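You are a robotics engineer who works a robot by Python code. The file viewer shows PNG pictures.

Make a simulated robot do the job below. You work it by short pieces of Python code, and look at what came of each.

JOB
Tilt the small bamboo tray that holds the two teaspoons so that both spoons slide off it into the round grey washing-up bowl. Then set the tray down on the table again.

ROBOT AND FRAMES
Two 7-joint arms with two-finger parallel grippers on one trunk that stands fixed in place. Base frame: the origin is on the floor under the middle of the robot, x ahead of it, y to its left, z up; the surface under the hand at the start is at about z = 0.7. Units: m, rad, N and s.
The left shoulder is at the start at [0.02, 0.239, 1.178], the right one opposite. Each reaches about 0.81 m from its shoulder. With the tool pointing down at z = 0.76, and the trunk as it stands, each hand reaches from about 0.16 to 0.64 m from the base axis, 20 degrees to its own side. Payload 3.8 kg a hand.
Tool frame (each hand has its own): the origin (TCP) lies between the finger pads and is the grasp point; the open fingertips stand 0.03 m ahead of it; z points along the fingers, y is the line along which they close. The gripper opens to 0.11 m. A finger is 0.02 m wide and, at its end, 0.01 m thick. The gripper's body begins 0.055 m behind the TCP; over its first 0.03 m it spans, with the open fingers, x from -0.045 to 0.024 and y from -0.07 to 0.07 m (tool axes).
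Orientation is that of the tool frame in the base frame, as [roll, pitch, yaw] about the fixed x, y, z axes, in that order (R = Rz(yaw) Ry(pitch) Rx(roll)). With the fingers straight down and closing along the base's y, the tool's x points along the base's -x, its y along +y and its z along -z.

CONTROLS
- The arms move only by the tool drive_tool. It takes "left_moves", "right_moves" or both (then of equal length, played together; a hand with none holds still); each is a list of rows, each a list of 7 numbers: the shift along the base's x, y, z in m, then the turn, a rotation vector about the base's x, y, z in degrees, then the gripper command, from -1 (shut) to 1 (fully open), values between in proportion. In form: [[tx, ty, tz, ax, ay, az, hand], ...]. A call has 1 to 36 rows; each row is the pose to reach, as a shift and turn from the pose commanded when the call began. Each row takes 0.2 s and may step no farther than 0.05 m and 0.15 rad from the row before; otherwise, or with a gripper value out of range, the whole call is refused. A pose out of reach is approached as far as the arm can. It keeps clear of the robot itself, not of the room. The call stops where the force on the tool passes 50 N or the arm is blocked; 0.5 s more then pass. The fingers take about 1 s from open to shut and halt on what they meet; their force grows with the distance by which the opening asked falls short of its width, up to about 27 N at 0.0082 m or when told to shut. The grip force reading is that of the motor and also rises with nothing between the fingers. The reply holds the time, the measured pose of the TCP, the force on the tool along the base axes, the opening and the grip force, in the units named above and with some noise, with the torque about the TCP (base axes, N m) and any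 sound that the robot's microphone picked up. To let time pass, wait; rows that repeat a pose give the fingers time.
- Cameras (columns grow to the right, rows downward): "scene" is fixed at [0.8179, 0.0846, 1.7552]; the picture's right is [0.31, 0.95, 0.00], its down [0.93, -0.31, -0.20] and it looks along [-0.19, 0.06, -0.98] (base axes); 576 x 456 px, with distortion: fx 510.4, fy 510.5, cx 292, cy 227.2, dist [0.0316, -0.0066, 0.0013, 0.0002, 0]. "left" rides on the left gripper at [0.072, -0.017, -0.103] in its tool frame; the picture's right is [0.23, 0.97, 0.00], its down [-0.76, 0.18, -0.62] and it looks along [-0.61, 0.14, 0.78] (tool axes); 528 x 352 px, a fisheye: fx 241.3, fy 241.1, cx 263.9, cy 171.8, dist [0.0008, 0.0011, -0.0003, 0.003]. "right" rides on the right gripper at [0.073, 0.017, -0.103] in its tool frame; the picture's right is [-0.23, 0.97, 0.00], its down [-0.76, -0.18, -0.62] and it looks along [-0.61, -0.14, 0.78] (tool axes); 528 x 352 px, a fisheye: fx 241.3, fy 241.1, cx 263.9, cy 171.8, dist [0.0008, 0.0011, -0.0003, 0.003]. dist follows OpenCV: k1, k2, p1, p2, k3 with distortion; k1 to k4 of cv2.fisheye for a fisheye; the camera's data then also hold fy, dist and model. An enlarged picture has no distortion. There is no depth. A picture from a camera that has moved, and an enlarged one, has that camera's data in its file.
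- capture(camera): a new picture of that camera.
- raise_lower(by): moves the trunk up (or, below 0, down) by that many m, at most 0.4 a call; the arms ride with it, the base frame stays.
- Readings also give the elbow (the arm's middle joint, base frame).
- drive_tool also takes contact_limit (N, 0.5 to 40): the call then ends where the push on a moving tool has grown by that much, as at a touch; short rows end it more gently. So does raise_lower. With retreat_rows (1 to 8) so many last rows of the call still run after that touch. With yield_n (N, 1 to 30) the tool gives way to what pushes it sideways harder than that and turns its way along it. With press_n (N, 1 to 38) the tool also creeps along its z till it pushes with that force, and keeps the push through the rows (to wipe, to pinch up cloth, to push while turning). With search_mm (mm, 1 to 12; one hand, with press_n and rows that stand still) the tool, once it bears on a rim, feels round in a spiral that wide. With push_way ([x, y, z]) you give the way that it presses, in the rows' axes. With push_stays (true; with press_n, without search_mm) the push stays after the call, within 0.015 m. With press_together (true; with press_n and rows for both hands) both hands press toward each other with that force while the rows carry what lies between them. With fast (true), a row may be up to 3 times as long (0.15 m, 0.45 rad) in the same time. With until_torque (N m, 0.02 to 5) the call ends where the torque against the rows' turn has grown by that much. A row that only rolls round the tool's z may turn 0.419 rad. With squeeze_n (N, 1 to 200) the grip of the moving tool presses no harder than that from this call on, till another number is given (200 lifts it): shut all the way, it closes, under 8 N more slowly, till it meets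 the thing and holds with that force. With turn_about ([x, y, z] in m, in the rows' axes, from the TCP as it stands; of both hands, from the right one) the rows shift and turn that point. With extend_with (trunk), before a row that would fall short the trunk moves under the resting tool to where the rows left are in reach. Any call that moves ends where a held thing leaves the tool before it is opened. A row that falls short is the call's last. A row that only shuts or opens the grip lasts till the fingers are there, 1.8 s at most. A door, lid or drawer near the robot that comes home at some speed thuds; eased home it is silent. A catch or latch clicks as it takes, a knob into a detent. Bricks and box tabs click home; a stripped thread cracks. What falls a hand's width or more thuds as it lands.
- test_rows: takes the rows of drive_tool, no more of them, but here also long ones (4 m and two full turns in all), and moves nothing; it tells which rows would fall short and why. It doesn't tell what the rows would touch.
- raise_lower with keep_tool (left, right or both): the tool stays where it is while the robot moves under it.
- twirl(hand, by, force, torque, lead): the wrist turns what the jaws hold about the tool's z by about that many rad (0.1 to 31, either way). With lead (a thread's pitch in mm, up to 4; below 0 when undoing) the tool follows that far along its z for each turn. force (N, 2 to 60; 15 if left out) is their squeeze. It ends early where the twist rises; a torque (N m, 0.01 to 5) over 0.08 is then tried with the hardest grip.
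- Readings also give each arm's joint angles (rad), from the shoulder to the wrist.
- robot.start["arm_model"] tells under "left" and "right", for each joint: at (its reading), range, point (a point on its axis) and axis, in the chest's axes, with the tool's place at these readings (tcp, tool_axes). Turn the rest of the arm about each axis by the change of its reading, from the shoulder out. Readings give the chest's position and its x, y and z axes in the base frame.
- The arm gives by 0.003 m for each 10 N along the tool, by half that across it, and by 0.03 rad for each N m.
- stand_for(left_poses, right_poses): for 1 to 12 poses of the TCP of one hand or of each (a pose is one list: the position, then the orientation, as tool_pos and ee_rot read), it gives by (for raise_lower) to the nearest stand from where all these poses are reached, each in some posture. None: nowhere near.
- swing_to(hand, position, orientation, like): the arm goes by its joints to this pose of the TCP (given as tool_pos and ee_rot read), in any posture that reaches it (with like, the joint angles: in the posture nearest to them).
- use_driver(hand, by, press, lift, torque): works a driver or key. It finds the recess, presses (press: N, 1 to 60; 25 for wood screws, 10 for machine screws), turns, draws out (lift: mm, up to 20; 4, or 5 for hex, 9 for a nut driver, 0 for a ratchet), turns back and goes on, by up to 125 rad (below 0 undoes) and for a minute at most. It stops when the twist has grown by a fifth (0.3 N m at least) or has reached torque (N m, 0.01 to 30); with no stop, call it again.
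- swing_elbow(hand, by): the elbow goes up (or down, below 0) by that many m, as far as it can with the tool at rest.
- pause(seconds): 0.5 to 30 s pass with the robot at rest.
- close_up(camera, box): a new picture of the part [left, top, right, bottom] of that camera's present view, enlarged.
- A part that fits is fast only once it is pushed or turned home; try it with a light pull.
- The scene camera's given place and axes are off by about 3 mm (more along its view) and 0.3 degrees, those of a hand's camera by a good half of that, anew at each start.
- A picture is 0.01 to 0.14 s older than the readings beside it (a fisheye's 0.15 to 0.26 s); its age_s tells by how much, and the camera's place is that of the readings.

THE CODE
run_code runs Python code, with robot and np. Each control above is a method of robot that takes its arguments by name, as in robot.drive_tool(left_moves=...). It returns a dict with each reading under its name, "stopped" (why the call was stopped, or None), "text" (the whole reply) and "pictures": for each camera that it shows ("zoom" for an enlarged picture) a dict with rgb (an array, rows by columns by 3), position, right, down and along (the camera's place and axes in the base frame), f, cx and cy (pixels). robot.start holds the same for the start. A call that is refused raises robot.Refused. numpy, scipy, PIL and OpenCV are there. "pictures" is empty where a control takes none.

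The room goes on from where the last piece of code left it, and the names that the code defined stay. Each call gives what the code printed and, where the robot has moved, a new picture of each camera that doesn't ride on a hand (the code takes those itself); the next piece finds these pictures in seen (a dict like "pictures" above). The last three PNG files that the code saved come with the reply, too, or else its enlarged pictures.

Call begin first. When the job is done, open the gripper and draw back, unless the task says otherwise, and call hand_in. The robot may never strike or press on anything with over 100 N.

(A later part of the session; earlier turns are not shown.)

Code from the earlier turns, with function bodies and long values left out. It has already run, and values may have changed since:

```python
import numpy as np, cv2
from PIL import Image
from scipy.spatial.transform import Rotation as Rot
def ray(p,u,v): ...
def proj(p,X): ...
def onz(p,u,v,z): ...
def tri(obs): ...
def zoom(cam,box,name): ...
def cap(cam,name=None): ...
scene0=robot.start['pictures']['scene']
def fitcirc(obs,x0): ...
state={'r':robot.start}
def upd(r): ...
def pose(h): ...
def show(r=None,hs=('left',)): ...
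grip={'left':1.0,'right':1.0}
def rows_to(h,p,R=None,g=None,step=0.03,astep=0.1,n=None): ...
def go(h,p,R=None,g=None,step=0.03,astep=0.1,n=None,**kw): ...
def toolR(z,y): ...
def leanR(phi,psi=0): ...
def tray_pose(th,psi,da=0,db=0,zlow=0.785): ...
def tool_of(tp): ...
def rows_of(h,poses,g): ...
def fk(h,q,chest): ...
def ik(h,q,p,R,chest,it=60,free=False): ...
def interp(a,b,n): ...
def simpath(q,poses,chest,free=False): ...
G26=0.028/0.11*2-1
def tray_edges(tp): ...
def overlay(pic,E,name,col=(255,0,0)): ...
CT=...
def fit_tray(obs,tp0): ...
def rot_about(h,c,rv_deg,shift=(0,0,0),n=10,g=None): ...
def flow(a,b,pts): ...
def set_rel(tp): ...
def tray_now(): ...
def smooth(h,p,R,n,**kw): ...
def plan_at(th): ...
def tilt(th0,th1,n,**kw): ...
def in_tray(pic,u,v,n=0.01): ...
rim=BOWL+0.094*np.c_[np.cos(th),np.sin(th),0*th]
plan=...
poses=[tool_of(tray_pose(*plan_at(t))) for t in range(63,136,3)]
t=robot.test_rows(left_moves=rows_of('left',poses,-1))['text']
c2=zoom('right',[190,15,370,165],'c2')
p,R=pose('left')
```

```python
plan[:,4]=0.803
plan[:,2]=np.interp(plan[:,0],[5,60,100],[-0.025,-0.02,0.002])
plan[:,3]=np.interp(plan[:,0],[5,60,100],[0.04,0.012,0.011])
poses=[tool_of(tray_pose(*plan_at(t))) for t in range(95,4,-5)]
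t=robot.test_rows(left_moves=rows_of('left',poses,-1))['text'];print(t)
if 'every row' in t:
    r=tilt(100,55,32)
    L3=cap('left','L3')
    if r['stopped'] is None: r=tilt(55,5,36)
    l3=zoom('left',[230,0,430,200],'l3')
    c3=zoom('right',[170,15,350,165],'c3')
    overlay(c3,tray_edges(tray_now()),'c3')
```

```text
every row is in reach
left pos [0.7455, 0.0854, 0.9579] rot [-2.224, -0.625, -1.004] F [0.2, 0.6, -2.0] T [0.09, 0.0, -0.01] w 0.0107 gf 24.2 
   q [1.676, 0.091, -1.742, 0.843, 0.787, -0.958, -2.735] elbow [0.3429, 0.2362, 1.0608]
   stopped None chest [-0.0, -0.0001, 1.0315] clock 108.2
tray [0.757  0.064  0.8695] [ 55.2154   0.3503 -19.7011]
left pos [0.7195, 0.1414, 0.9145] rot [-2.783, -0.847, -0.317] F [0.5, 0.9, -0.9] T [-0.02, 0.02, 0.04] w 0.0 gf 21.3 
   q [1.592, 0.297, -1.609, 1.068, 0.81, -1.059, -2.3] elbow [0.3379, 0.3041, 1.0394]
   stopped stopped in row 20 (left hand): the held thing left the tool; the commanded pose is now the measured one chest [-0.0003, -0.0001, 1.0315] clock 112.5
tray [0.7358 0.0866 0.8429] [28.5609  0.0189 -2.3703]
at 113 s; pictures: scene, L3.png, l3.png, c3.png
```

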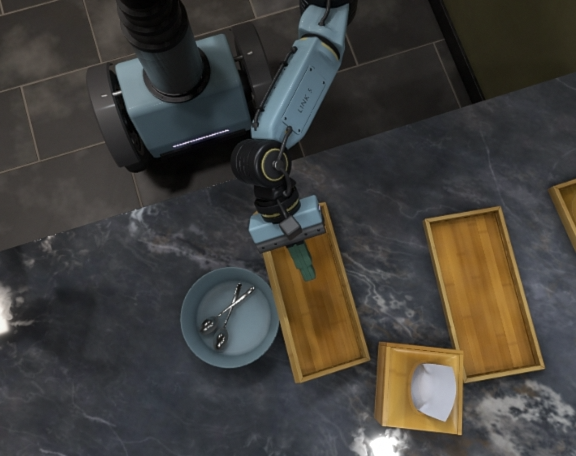

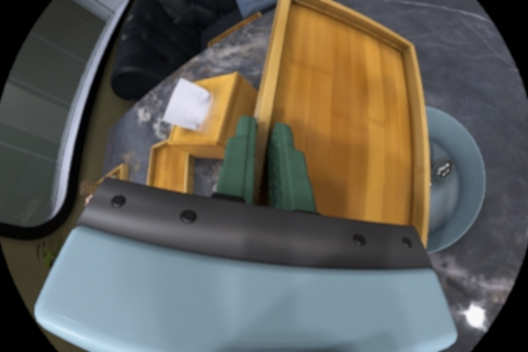

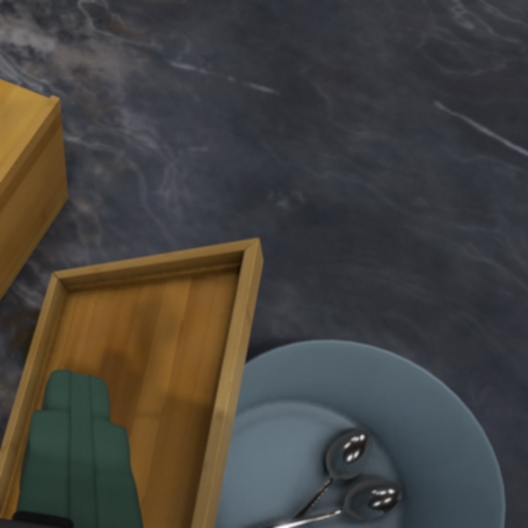

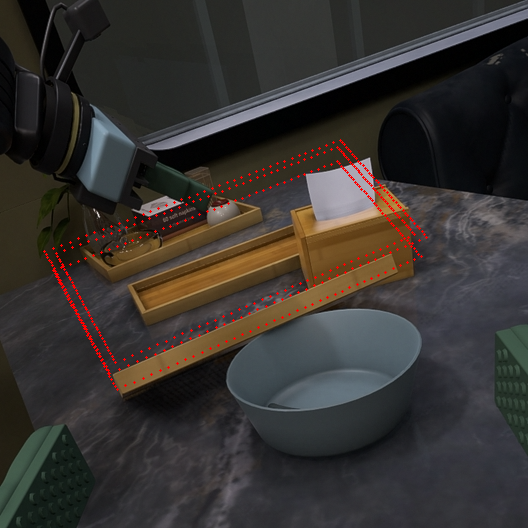

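```python
print(state['r']['text'])
s2=zoom('scene',[170,185,400,400],'s2')
c4=zoom('right',[180,70,340,160],'c4')
l4=zoom('left',[190,70,400,220],'l4')
```

```text
clock: 112.5
left_tool_pos: [0.7195, 0.1414, 0.9145]
left_ee_rot: [-2.783, -0.847, -0.317]
left_contact_force: [0.5, 0.9, -0.9]
left_ft_torque: [-0.02, 0.02, 0.04]
left_width: 0.0
left_gripper_force: 21.3
left_joint angles: [1.592, 0.297, -1.609, 1.068, 0.81, -1.059, -2.3]
left_elbow: [0.3379, 0.3041, 1.0394]
right_tool_pos: [0.56, -0.3702, 0.9498]
right_ee_rot: [-3.081, -1.523, 1.023]
right_contact_force: [-0.1, 0.4, -0.7]
right_ft_torque: [0.02, -0.02, -0.01]
right_width: 0.1101
right_gripper_force: 0.1
right_joint angles: [1.401, 1.152, -1.557, 1.196, 0.023, 1.037, -1.721]
right_elbow: [0.1748, -0.5203, 1.0044]
left joints allow a turn about the tool's z of: [0.873, -6.283]
trunk travel left (down, up): [-0.129, 0.441]
chest position: [-0.0003, -0.0001, 1.0315]
chest axes: [[1.0, 0.0, 0.0], [0.0, 1.0, 0.0], [0.0, 0.0, 1.0]]
stopped in row 20 (left hand): the held thing left the tool; the commanded pose is now the measured one
at 113 s; pictures: s2.png, c4.png, l4.png
```

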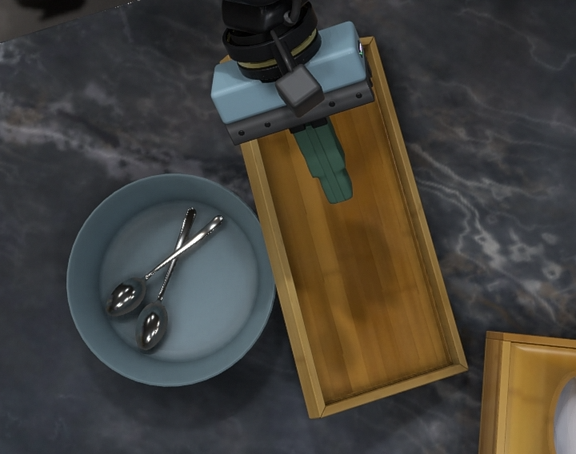

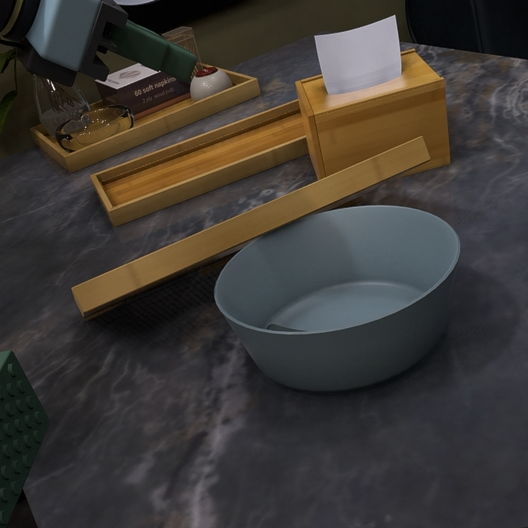

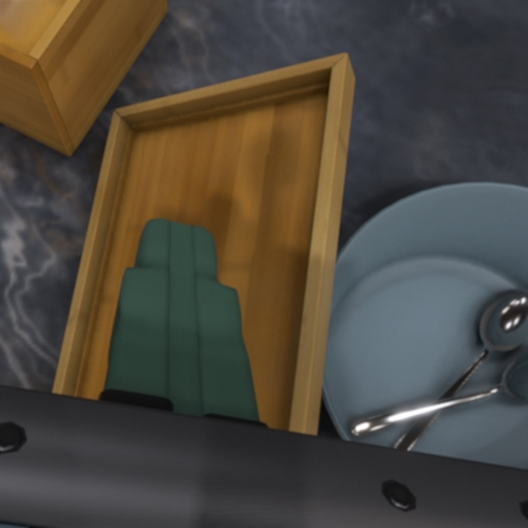

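```python
tpf=fit_tray([(s2,'B',374,37),(s2,'C',468,369),(s2,'D',310,419),(l4,'C',115,109),(l4,'D',346,53),(c4,'A',71,289),(c4,'A0',83,317),(c4,'D',422,136),(c4,'D0',431,161)],(np.array([0.73,0.15,0.735]),Rot.from_euler('x',-27,degrees=True)))
for k in CT: print(k,tpf[0]+tpf[1].apply(CT[k]))
for a in (-0.165,0.165): print('left bottom',tpf[0]+tpf[1].apply([a,0.08,0]))
overlay(s2,tray_edges(tpf)+[rim],'s2o');overlay(c4,tray_edges(tpf)+[rim],'c4o');overlay(l4,tray_edges(tpf)+[rim],'l4o')
```

```text
tray [0.7445 0.1416 0.7356] [-25.9298  -0.7082  -3.7597] res 0.006215199759475678
A [0.5751 0.0907 0.7892]
B [0.5854 0.2343 0.7193]
C [0.9146 0.2126 0.7233]
D [0.9043 0.0691 0.7933]
A0 [0.5747 0.0807 0.7685]
D0 [0.9039 0.059  0.7726]
left bottom [0.585  0.2242 0.6986]
left bottom [0.9142 0.2026 0.7027]
at 113 s; pictures: s2o.png, c4o.png, l4o.png
```

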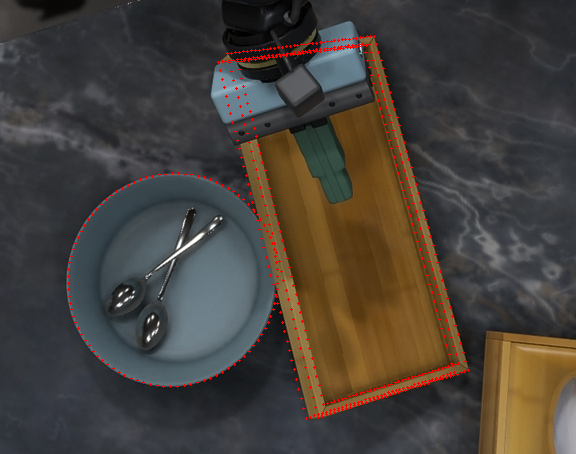

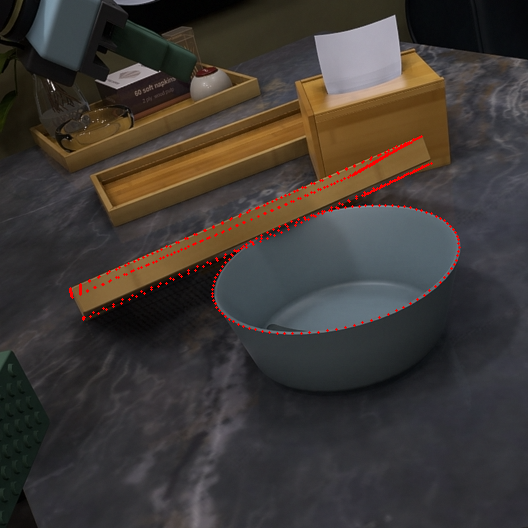

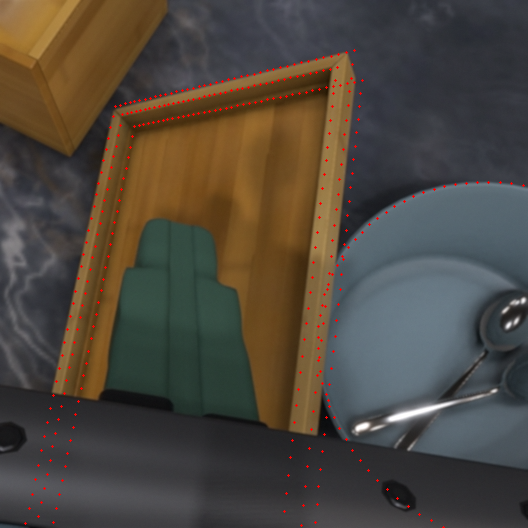

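```python
def grasp_on(tp,a,b,n,phi=50):
    R=tp[1]*leanR(phi); M=R.as_matrix()
    c=tp[0]+tp[1].apply([a,b,n]); return c+0.01*M[:,0]-0.03*M[:,2],R
Ph,Rh=grasp_on(tpf,-0.01,-0.075,0.05)
Pg,Rg=grasp_on(tpf,-0.01,-0.075,0.010)
goal=(np.array([0.689,0.288,0.70]),Rot.from_euler('z',-1,degrees=True))
mid=(tpf[0]+[-0.056,0.07,0],tpf[1])
p,R=pose('left')
poses=[(Ph+[0,0,0.04],Rh),(Ph,Rh),(Pg,Rg),grasp_on(mid,-0.01,-0.075,0.01),grasp_on(goal,-0.01,-0.075,0.01)]
print(Ph,Pg)
t=robot.test_rows(left_moves=rows_of('left',poses,G26))['text'];print(t)
if 'every row' in t:
    G30=0.032/0.11*2-1
    go('left',Ph+[0,0,0.05],Rh,g=G30,step=0.02,astep=0.08)
    go('left',Ph,Rh,step=0.01)
    L5=cap('left','L5')
    b1=zoom('left',[170,0,390,210],'b1')
    c4=zoom('right',[180,50,340,150],'c4')
```

```text
[0.7145 0.1097 0.8373] [0.7138 0.0922 0.8013]
every row is in reach
left pos [0.7143, 0.1084, 0.8882] rot [2.492, -0.769, 0.418] F [0.1, 0.4, 0.4] T [-0.02, 0.01, 0.02] w 0.0321 gf 0.1 
   q [1.4, 0.408, -1.365, 1.129, 1.011, -0.717, -2.14] elbow [0.3218, 0.3404, 0.983]
   stopped None chest [-0.0003, -0.0003, 1.0315] clock 115.1
left pos [0.7123, 0.1101, 0.8351] rot [2.486, -0.773, 0.413] F [0.6, -0.1, -0.2] T [0.0, -0.02, -0.02] w 0.0321 gf 0.1 
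   q [1.316, 0.4, -1.379, 1.093, 0.958, -0.62, -2.14] elbow [0.3208, 0.3383, 0.9551]
   stopped None chest [-0.0004, -0.0, 1.0315] clock 116.7
at 117 s; pictures: scene, L5.png, b1.png, c4.png
```

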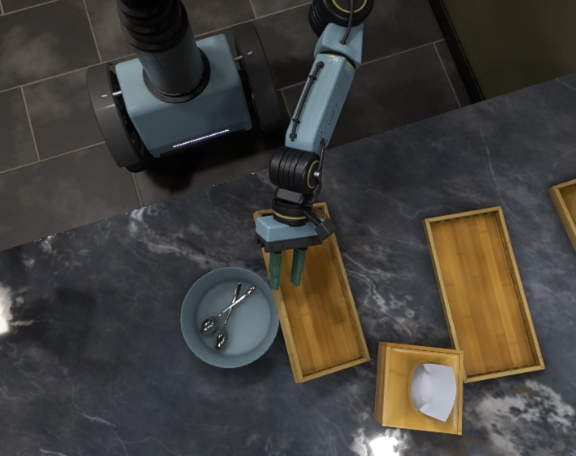

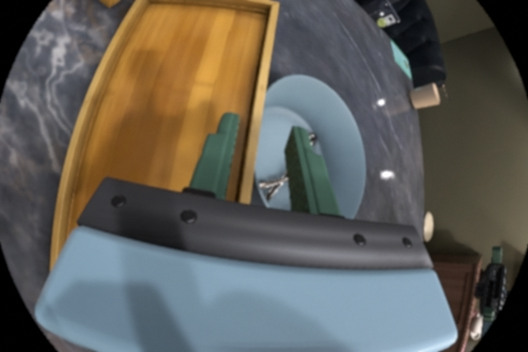

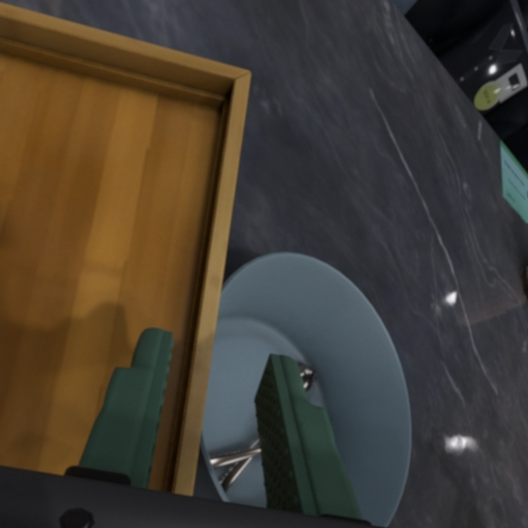

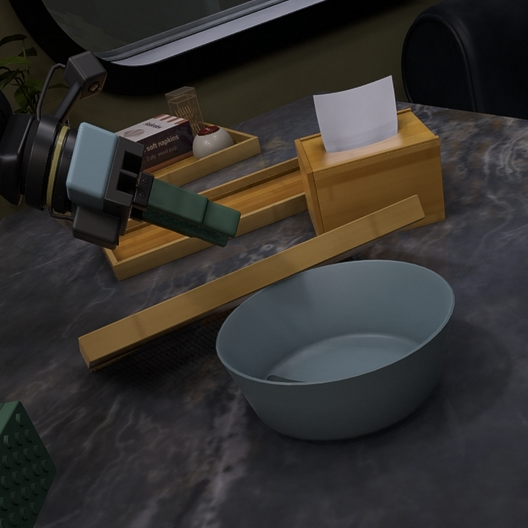

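```python
def in_frame(tp,pic,u,v,n):
    p,R=tp; o,d=ray(pic,u,v); o=R.inv().apply(o-p); d=R.inv().apply(d); return o+d*(n-o[2])/d[2]
W=[in_frame(tpf,b1,*uv,0.023) for uv in [(251,72),(236,80),(222,290),(205,290),(193,494),(174,490)]]
print(np.array(W))
bw=(W[4][1]+W[5][1]+W[2][1]+W[3][1])/4; print(bw)
Pg,Rg=grasp_on(tpf,-0.01,bw+0.0005,0.0105)
P1,_=grasp_on(tpf,-0.01,bw+0.0005,0.03)
go('left',P1,Rg,step=0.005)
go('left',Pg,Rg,step=0.002,contact_limit=2.5)
p,R=pose('left');M=R.as_matrix(); print('corner in tray',tpf[1].inv().apply(p+0.03*M[:,2]-0.01*M[:,0]-tpf[0]))
b1=zoom('left',[190,70,350,210],'b1')
c4=zoom('right',[210,80,300,130],'c4')
```

```text
[[ 0.1634 -0.0746  0.023 ]
 [ 0.1559 -0.0678  0.023 ]
 [ 0.0417 -0.0765  0.023 ]
 [ 0.0399 -0.069   0.023 ]
 [-0.0495 -0.0771  0.023 ]
 [-0.0491 -0.0693  0.023 ]]
-0.07297502932301941
left pos [0.7149, 0.1039, 0.8197] rot [2.484, -0.775, 0.424] F [0.8, 0.3, 0.9] T [0.0, 0.0, 0.0] w 0.0321 gf 0.0 
   q [1.293, 0.365, -1.384, 1.049, 0.925, -0.593, -2.121] elbow [0.322, 0.327, 0.9537]
   stopped None chest [-0.0003, -0.0001, 1.0315] clock 117.9
left pos [0.7148, 0.0943, 0.8008] rot [2.493, -0.768, 0.415] F [-0.7, -0.7, -0.6] T [0.01, 0.0, 0.01] w 0.0321 gf 0.0 
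   q [1.269, 0.333, -1.391, 1.011, 0.904, -0.572, -2.112] elbow [0.3236, 0.3165, 0.943]
   stopped None chest [-0.0003, -0.0001, 1.0315] clock 120.5
corner in tray [-0.0093 -0.0728  0.0104]
at 121 s; pictures: scene, b1.png, c4.png
```

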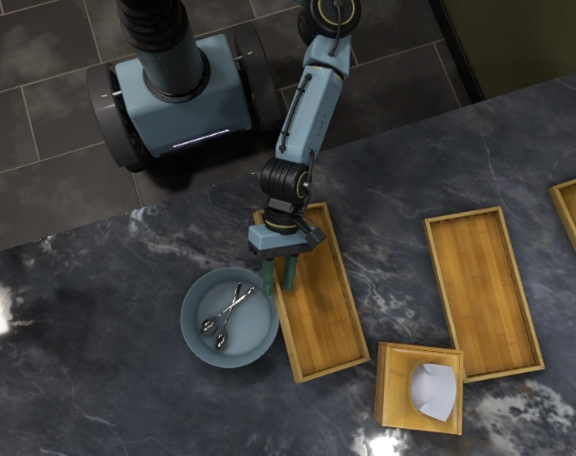

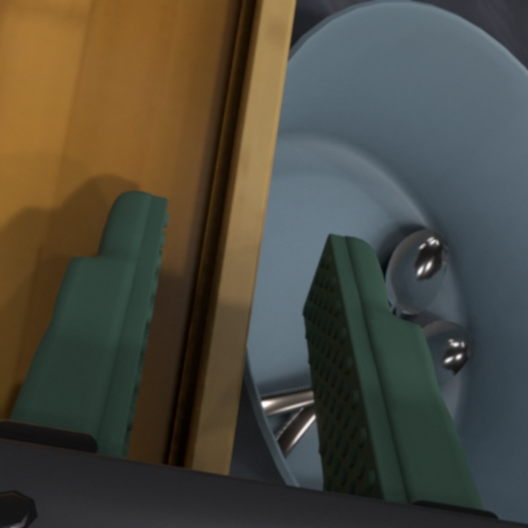

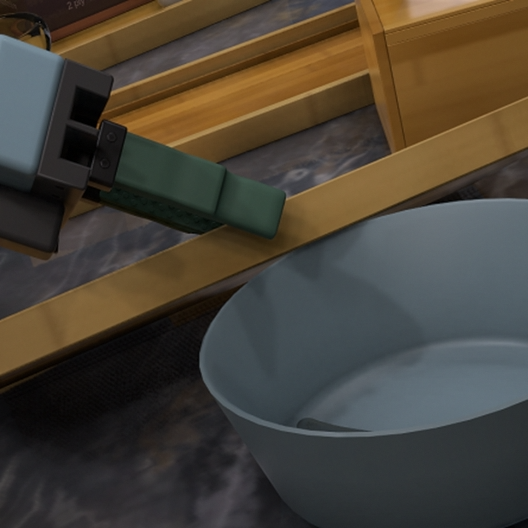

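```python
nrm=tpf[1].apply([0,0,1]); d=-0.002*nrm
gs=[0.032,0.026,0.02,0.016,0.013,0.010,0.006]
rows=[[float(x) for x in list(d)+[0,0,0,w/0.11*2-1]] for w in gs]+[[float(x) for x in list(d)+[0,0,0,-1]]]*4
r=upd(robot.drive_tool(left_moves=rows)); grip['left']=-1; show(r)
b1=zoom('left',[190,70,350,210],'b1')
c4=zoom('right',[180,50,340,150],'c4')
```

```text
left pos [0.7133, 0.093, 0.7996] rot [2.492, -0.771, 0.421] F [0.2, 2.5, 3.3] T [0.08, 0.06, 0.06] w 0.0106 gf 23.8 
   q [1.265, 0.332, -1.389, 1.014, 0.885, -0.574, -2.093] elbow [0.3196, 0.317, 0.9436]
   stopped None chest [-0.0005, -0.0, 1.0315] clock 123.7
at 124 s; pictures: scene, b1.png, c4.png
```

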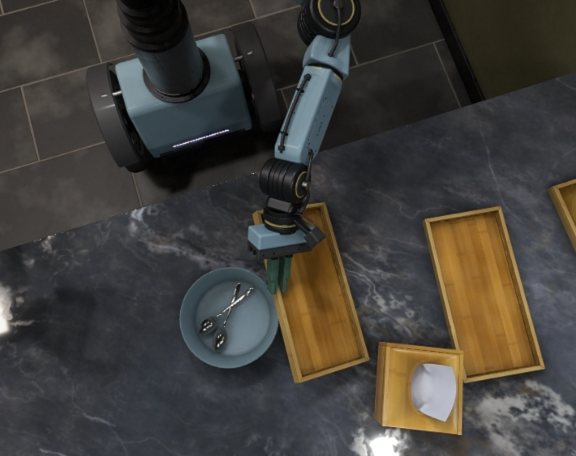

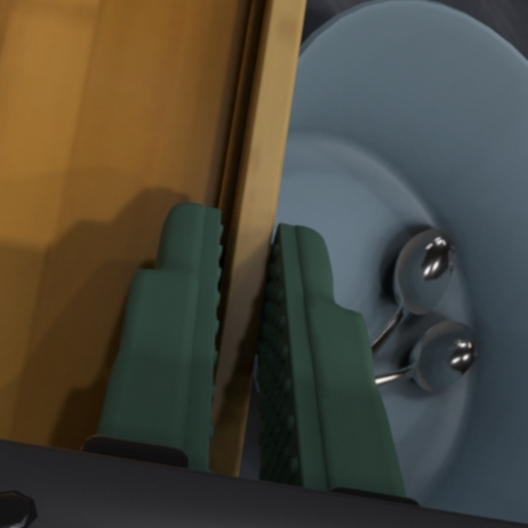

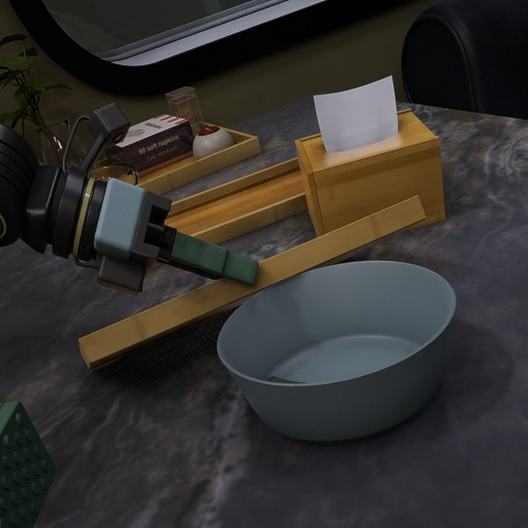

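```python
set_rel(tpf)
E0=tpf[0]+tpf[1].apply([0,0.08,0]); print('left edge',E0)
e0=tpf[1].as_euler('xyz',degrees=True)
def tray_on_edge(E,roll,yaw,pitch=e0[1]):
    R=Rot.from_euler('xyz',[roll,pitch,yaw],degrees=True); return np.array(E)-R.apply([0,0.08,0]),R
r=smooth('left',*tool_of(tray_on_edge(E0,e0[0]-2,e0[2])),6)
if r['stopped'] is None: r=smooth('left',*tool_of(tray_on_edge(E0+[-0.035,0.014,0],e0[0]-2,e0[2])),14)
if r['stopped'] is None: r=smooth('left',*tool_of(tray_on_edge(E0+[-0.06,0.055,0],e0[0],-2.5)),16)
b1=zoom('left',[190,70,350,210],'b1')
c4=zoom('right',[160,50,320,150],'c4')
overlay(c4,tray_edges(tray_now()),'c4')
```

```text
rel [-0.0271 -0.0736  0.0358] [ 0.2215 -0.0196  0.2971]
left edge [0.7496 0.2134 0.7006]
left pos [0.7151, 0.0966, 0.8034] rot [2.449, -0.749, 0.447] F [-0.7, 0.1, -0.1] T [0.14, -0.04, 0.0] w 0.0106 gf 24.6 
   q [1.264, 0.346, -1.379, 1.016, 0.932, -0.557, -2.117] elbow [0.321, 0.3203, 0.9452]
   stopped None chest [-0.0003, -0.0, 1.0315] clock 125.2
left pos [0.6785, 0.1101, 0.8024] rot [2.442, -0.761, 0.447] F [0.4, -1.5, -0.8] T [0.05, -0.14, -0.08] w 0.0105 gf 24.2 
   q [1.213, 0.485, -1.356, 1.279, 0.775, -0.62, -1.955] elbow [0.2986, 0.3613, 0.9336]
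   stopped None chest [-0.0002, -0.0001, 1.0315] clock 128.0
left pos [0.6547, 0.1465, 0.8002] rot [2.496, -0.766, 0.449] F [-0.1, -0.1, -1.6] T [-0.09, -0.04, 0.01] w 0.0105 gf 23.9 
   q [1.185, 0.602, -1.346, 1.431, 0.7, -0.691, -1.881] elbow [0.2832, 0.3994, 0.929]
   stopped None chest [-0.0002, -0.0001, 1.0315] clock 131.6
at 132 s; pictures: scene, b1.png, c4.png
```

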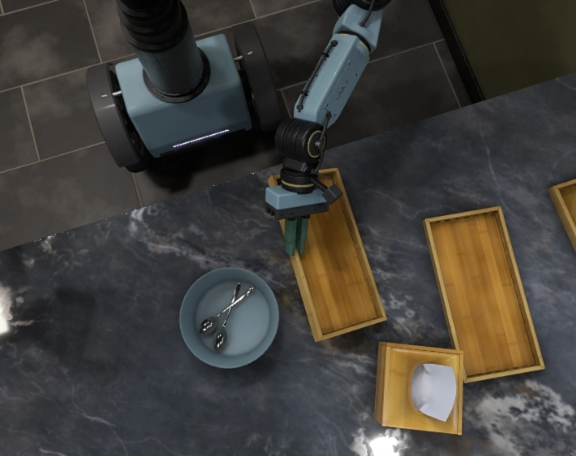

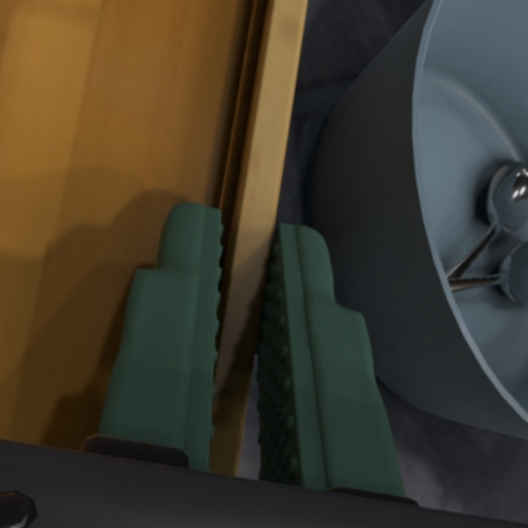

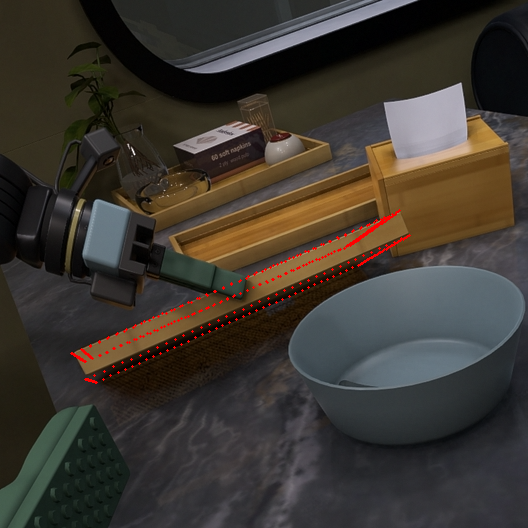

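```python
def edge_path(Ea,Eb,ra,rb,ya,yb,n,pa=e0[1],pb=e0[1]):
    s=(1-np.cos(np.pi*np.arange(1,n+1)/n))/2
    return [tool_of(tray_on_edge(Ea+(Eb-Ea)*k,ra+(rb-ra)*k,ya+(yb-ya)*k,pa+(pb-pa)*k)) for k in s]
Ea=E0+[-0.06,0.055,0]; Eb=np.array([0.689,0.33,0.7006])
r=upd(robot.drive_tool(left_moves=rows_of('left',edge_path(Ea,Eb,e0[0],-4,-2.5,-1.2,30,pb=-0.3),-1))); show(r)
if r['stopped'] is None: r=smooth('left',*tool_of(tray_on_edge([0.689,0.368,0.7006],-3,-1.2,-0.3)),14)
b1=zoom('left',[190,70,350,210],'b1')
c4=zoom('right',[160,55,290,145],'c4')
overlay(c4,tray_edges(tray_now()),'c4o')
```

```text
left pos [0.6595, 0.1805, 0.7486] rot [3.03, -0.878, 0.064] F [0.6, 0.0, -2.5] T [-0.13, 0.03, -0.03] w 0.0105 gf 23.7 
   q [1.19, 0.555, -1.47, 1.351, 0.508, -0.826, -1.958] elbow [0.2875, 0.3832, 0.9259]
   stopped None chest [-0.0002, -0.0, 1.0315] clock 137.6
left pos [0.6587, 0.2168, 0.7439] rot [3.074, -0.877, 0.042] F [0.3, 1.1, -0.3] T [0.13, 0.07, -0.08] w 0.0105 gf 23.9 
   q [1.185, 0.62, -1.478, 1.36, 0.518, -0.798, -1.991] elbow [0.2816, 0.4028, 0.9289]
   stopped None chest [-0.0002, -0.0, 1.0315] clock 140.9
at 141 s; pictures: scene, b1.png, c4.png, c4o.png
```

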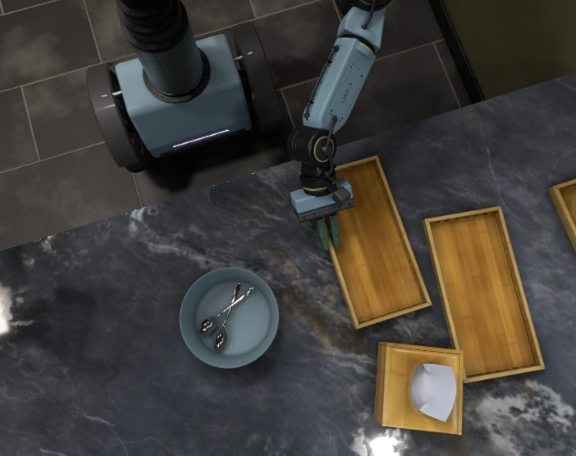

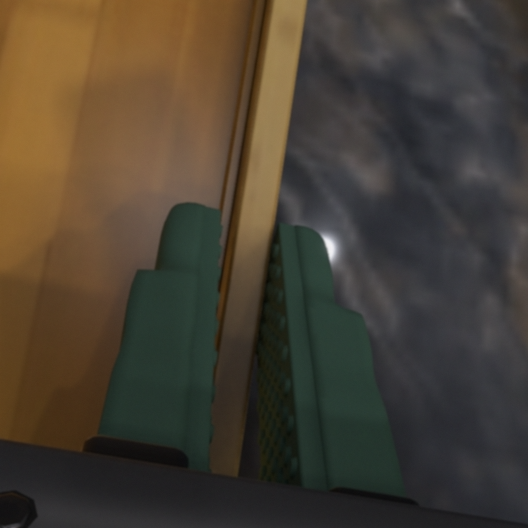

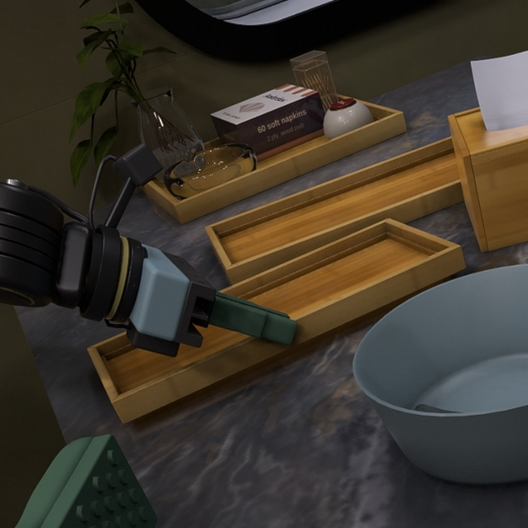

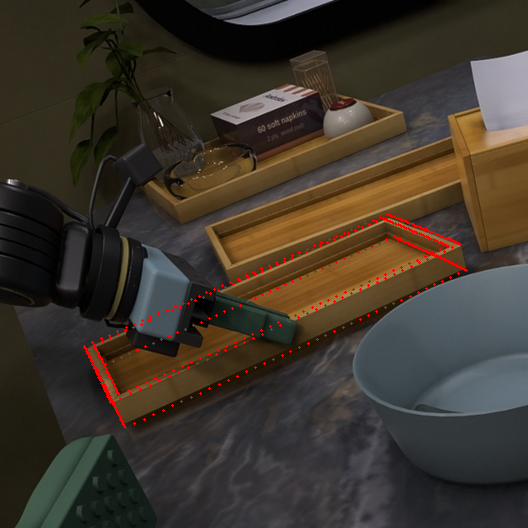

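```python
p,R=tool_of(tray_on_edge([0.689,0.370,0.7006],0,-1.2,-0.3)); print(p)
go('left',p+[0,0,-0.003],R,step=0.001,contact_limit=5)
r=upd(robot.pause(seconds=1.5)); show(r)
c4=zoom('right',[160,55,290,145],'c4')
```

```text
[0.6585 0.217  0.7362]
left pos [0.6581, 0.2172, 0.7331] rot [-3.134, -0.875, -0.019] F [0.8, -0.5, 1.3] T [0.19, -0.16, 0.04] w 0.0106 gf 24.8 
   q [1.18, 0.6, -1.494, 1.339, 0.489, -0.813, -1.997] elbow [0.2857, 0.3974, 0.9222]
   stopped None chest [-0.0004, -0.0002, 1.0315] clock 143.3
left pos [0.6581, 0.2172, 0.7331] rot [-3.134, -0.875, -0.019] F [-0.1, -0.2, 2.4] T [0.21, 0.11, -0.03] w 0.0106 gf 24.2 
   q [1.18, 0.602, -1.494, 1.339, 0.489, -0.812, -1.997] elbow [0.2857, 0.3974, 0.9222]
   stopped None chest [-0.0004, -0.0002, 1.0315] clock 144.8
at 145 s; pictures: scene, c4.png
```

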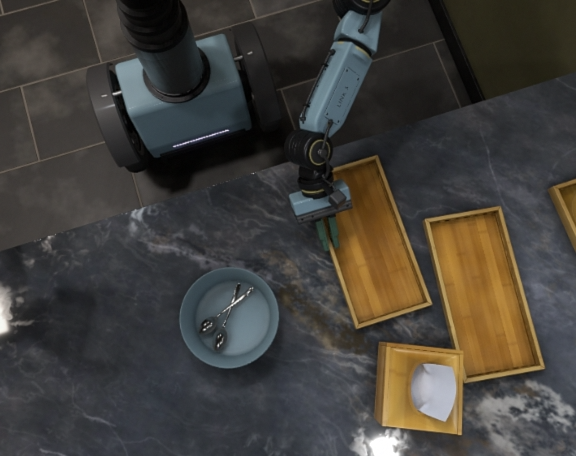

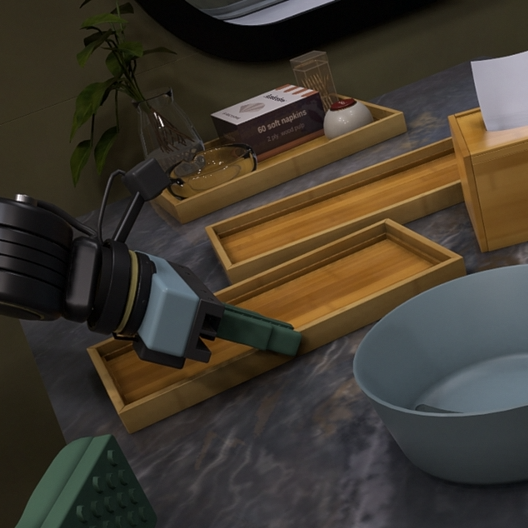

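```python
r=upd(robot.drive_tool(left_moves=[[0,0,0.001,0,0,0,w/0.11*2-1] for w in (0.008,0.012,0.018,0.026,0.035,0.04,0.04)])); grip['left']=0.04/0.11*2-1; show(r)
p,R=pose('left')
go('left',p+[-0.01,0,0.08],R,step=0.01)
go('left',[0.50,0.33,0.98],R,g=1.0,step=0.025)
r=upd(robot.pause(seconds=2))
e1=zoom('scene',[165,250,295,380],'e1')
e2=zoom('right',[160,55,330,165],'e2')
sc=robot.capture(camera='scene')['pictures']['scene']
Image.fromarray(np.hstack([scene0['rgb'],sc['rgb'],np.clip(np.abs(sc['rgb'].astype(int)-scene0['rgb'])*3,0,255).astype(np.uint8)])).save('e3.png')
```

```text
left pos [0.6586, 0.2171, 0.7334] rot [-3.135, -0.873, -0.027] F [-0.2, 0.3, -0.7] T [-0.02, 0.01, 0.05] w 0.0403 gf 0.0 
   q [1.182, 0.602, -1.496, 1.337, 0.496, -0.806, -2.005] elbow [0.2819, 0.3991, 0.9249]
   stopped None chest [-0.0003, -0.0001, 1.0315] clock 146.7
left pos [0.647, 0.2176, 0.8149] rot [-3.135, -0.873, -0.027] F [1.0, 0.5, 0.1] T [0.01, 0.01, 0.04] w 0.0403 gf 0.0 
   q [1.319, 0.686, -1.487, 1.518, 0.627, -0.953, -2.051] elbow [0.2778, 0.4206, 0.9659]
   stopped None chest [-0.0003, -0.0001, 1.0311] clock 148.9
left pos [0.5011, 0.3288, 0.9777] rot [-3.134, -0.876, -0.026] F [0.2, 0.5, -0.2] T [0.0, -0.02, 0.01] w 0.1102 gf 0.1 
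   q [1.552, 1.257, -1.318, 2.122, 1.016, -1.201, -2.227] elbow [0.1448, 0.537, 1.0365]
   stopped None chest [-0.0001, -0.0001, 1.0311] clock 151.4
at 153 s; pictures: scene, e1.png, e2.png, e3.png
```

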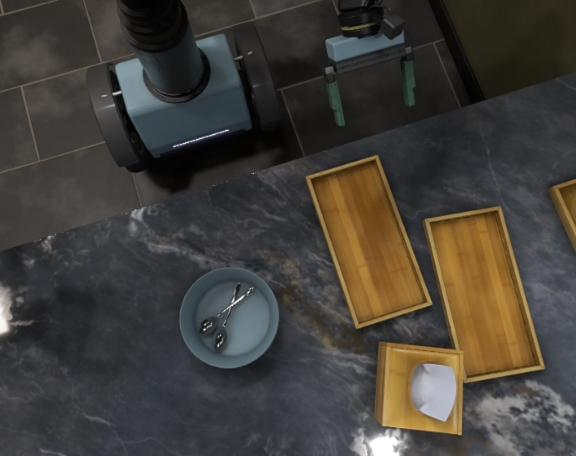

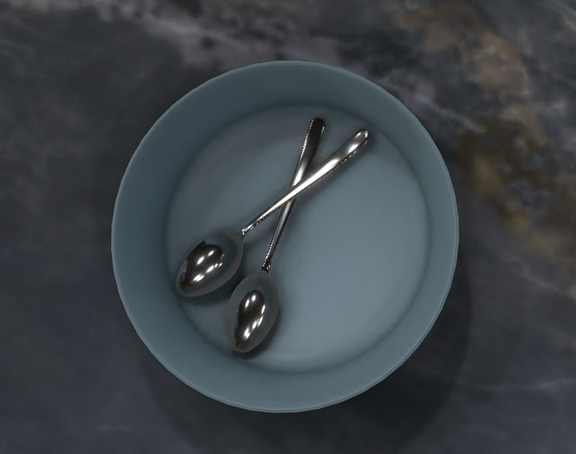

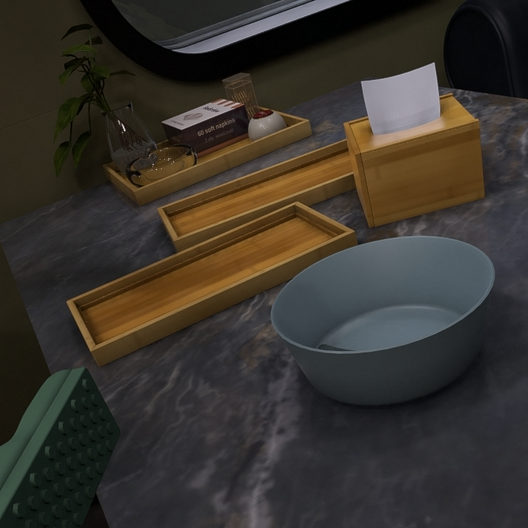

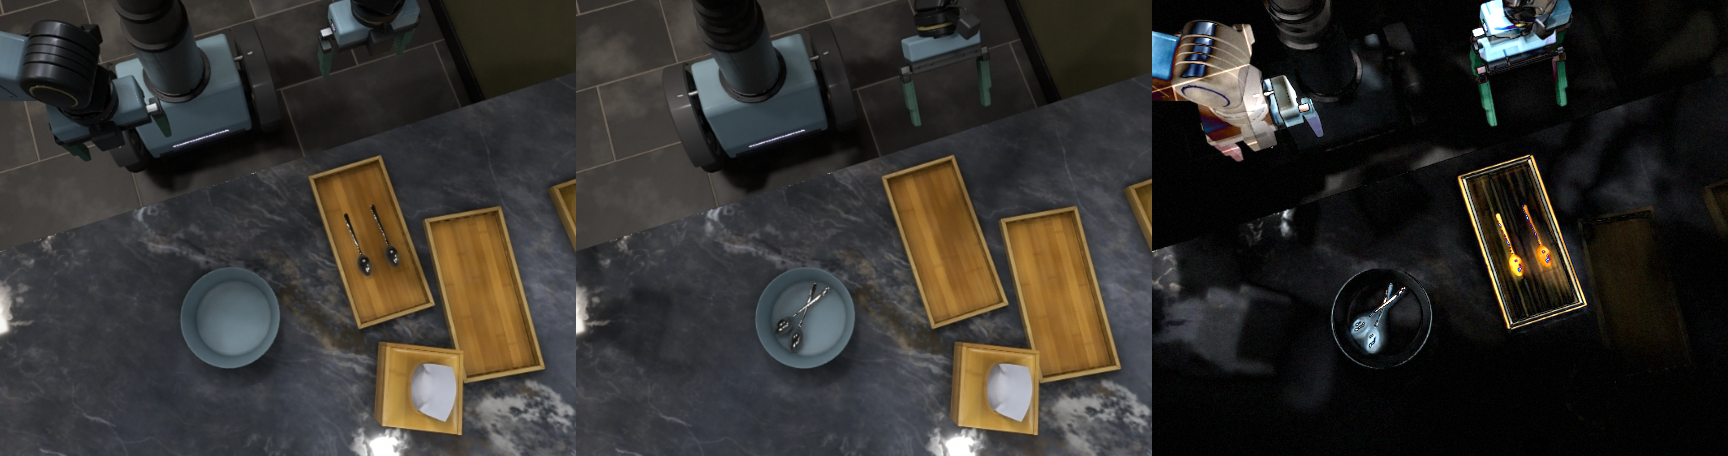

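Request:
hand_in()

```text
Handed in.
```

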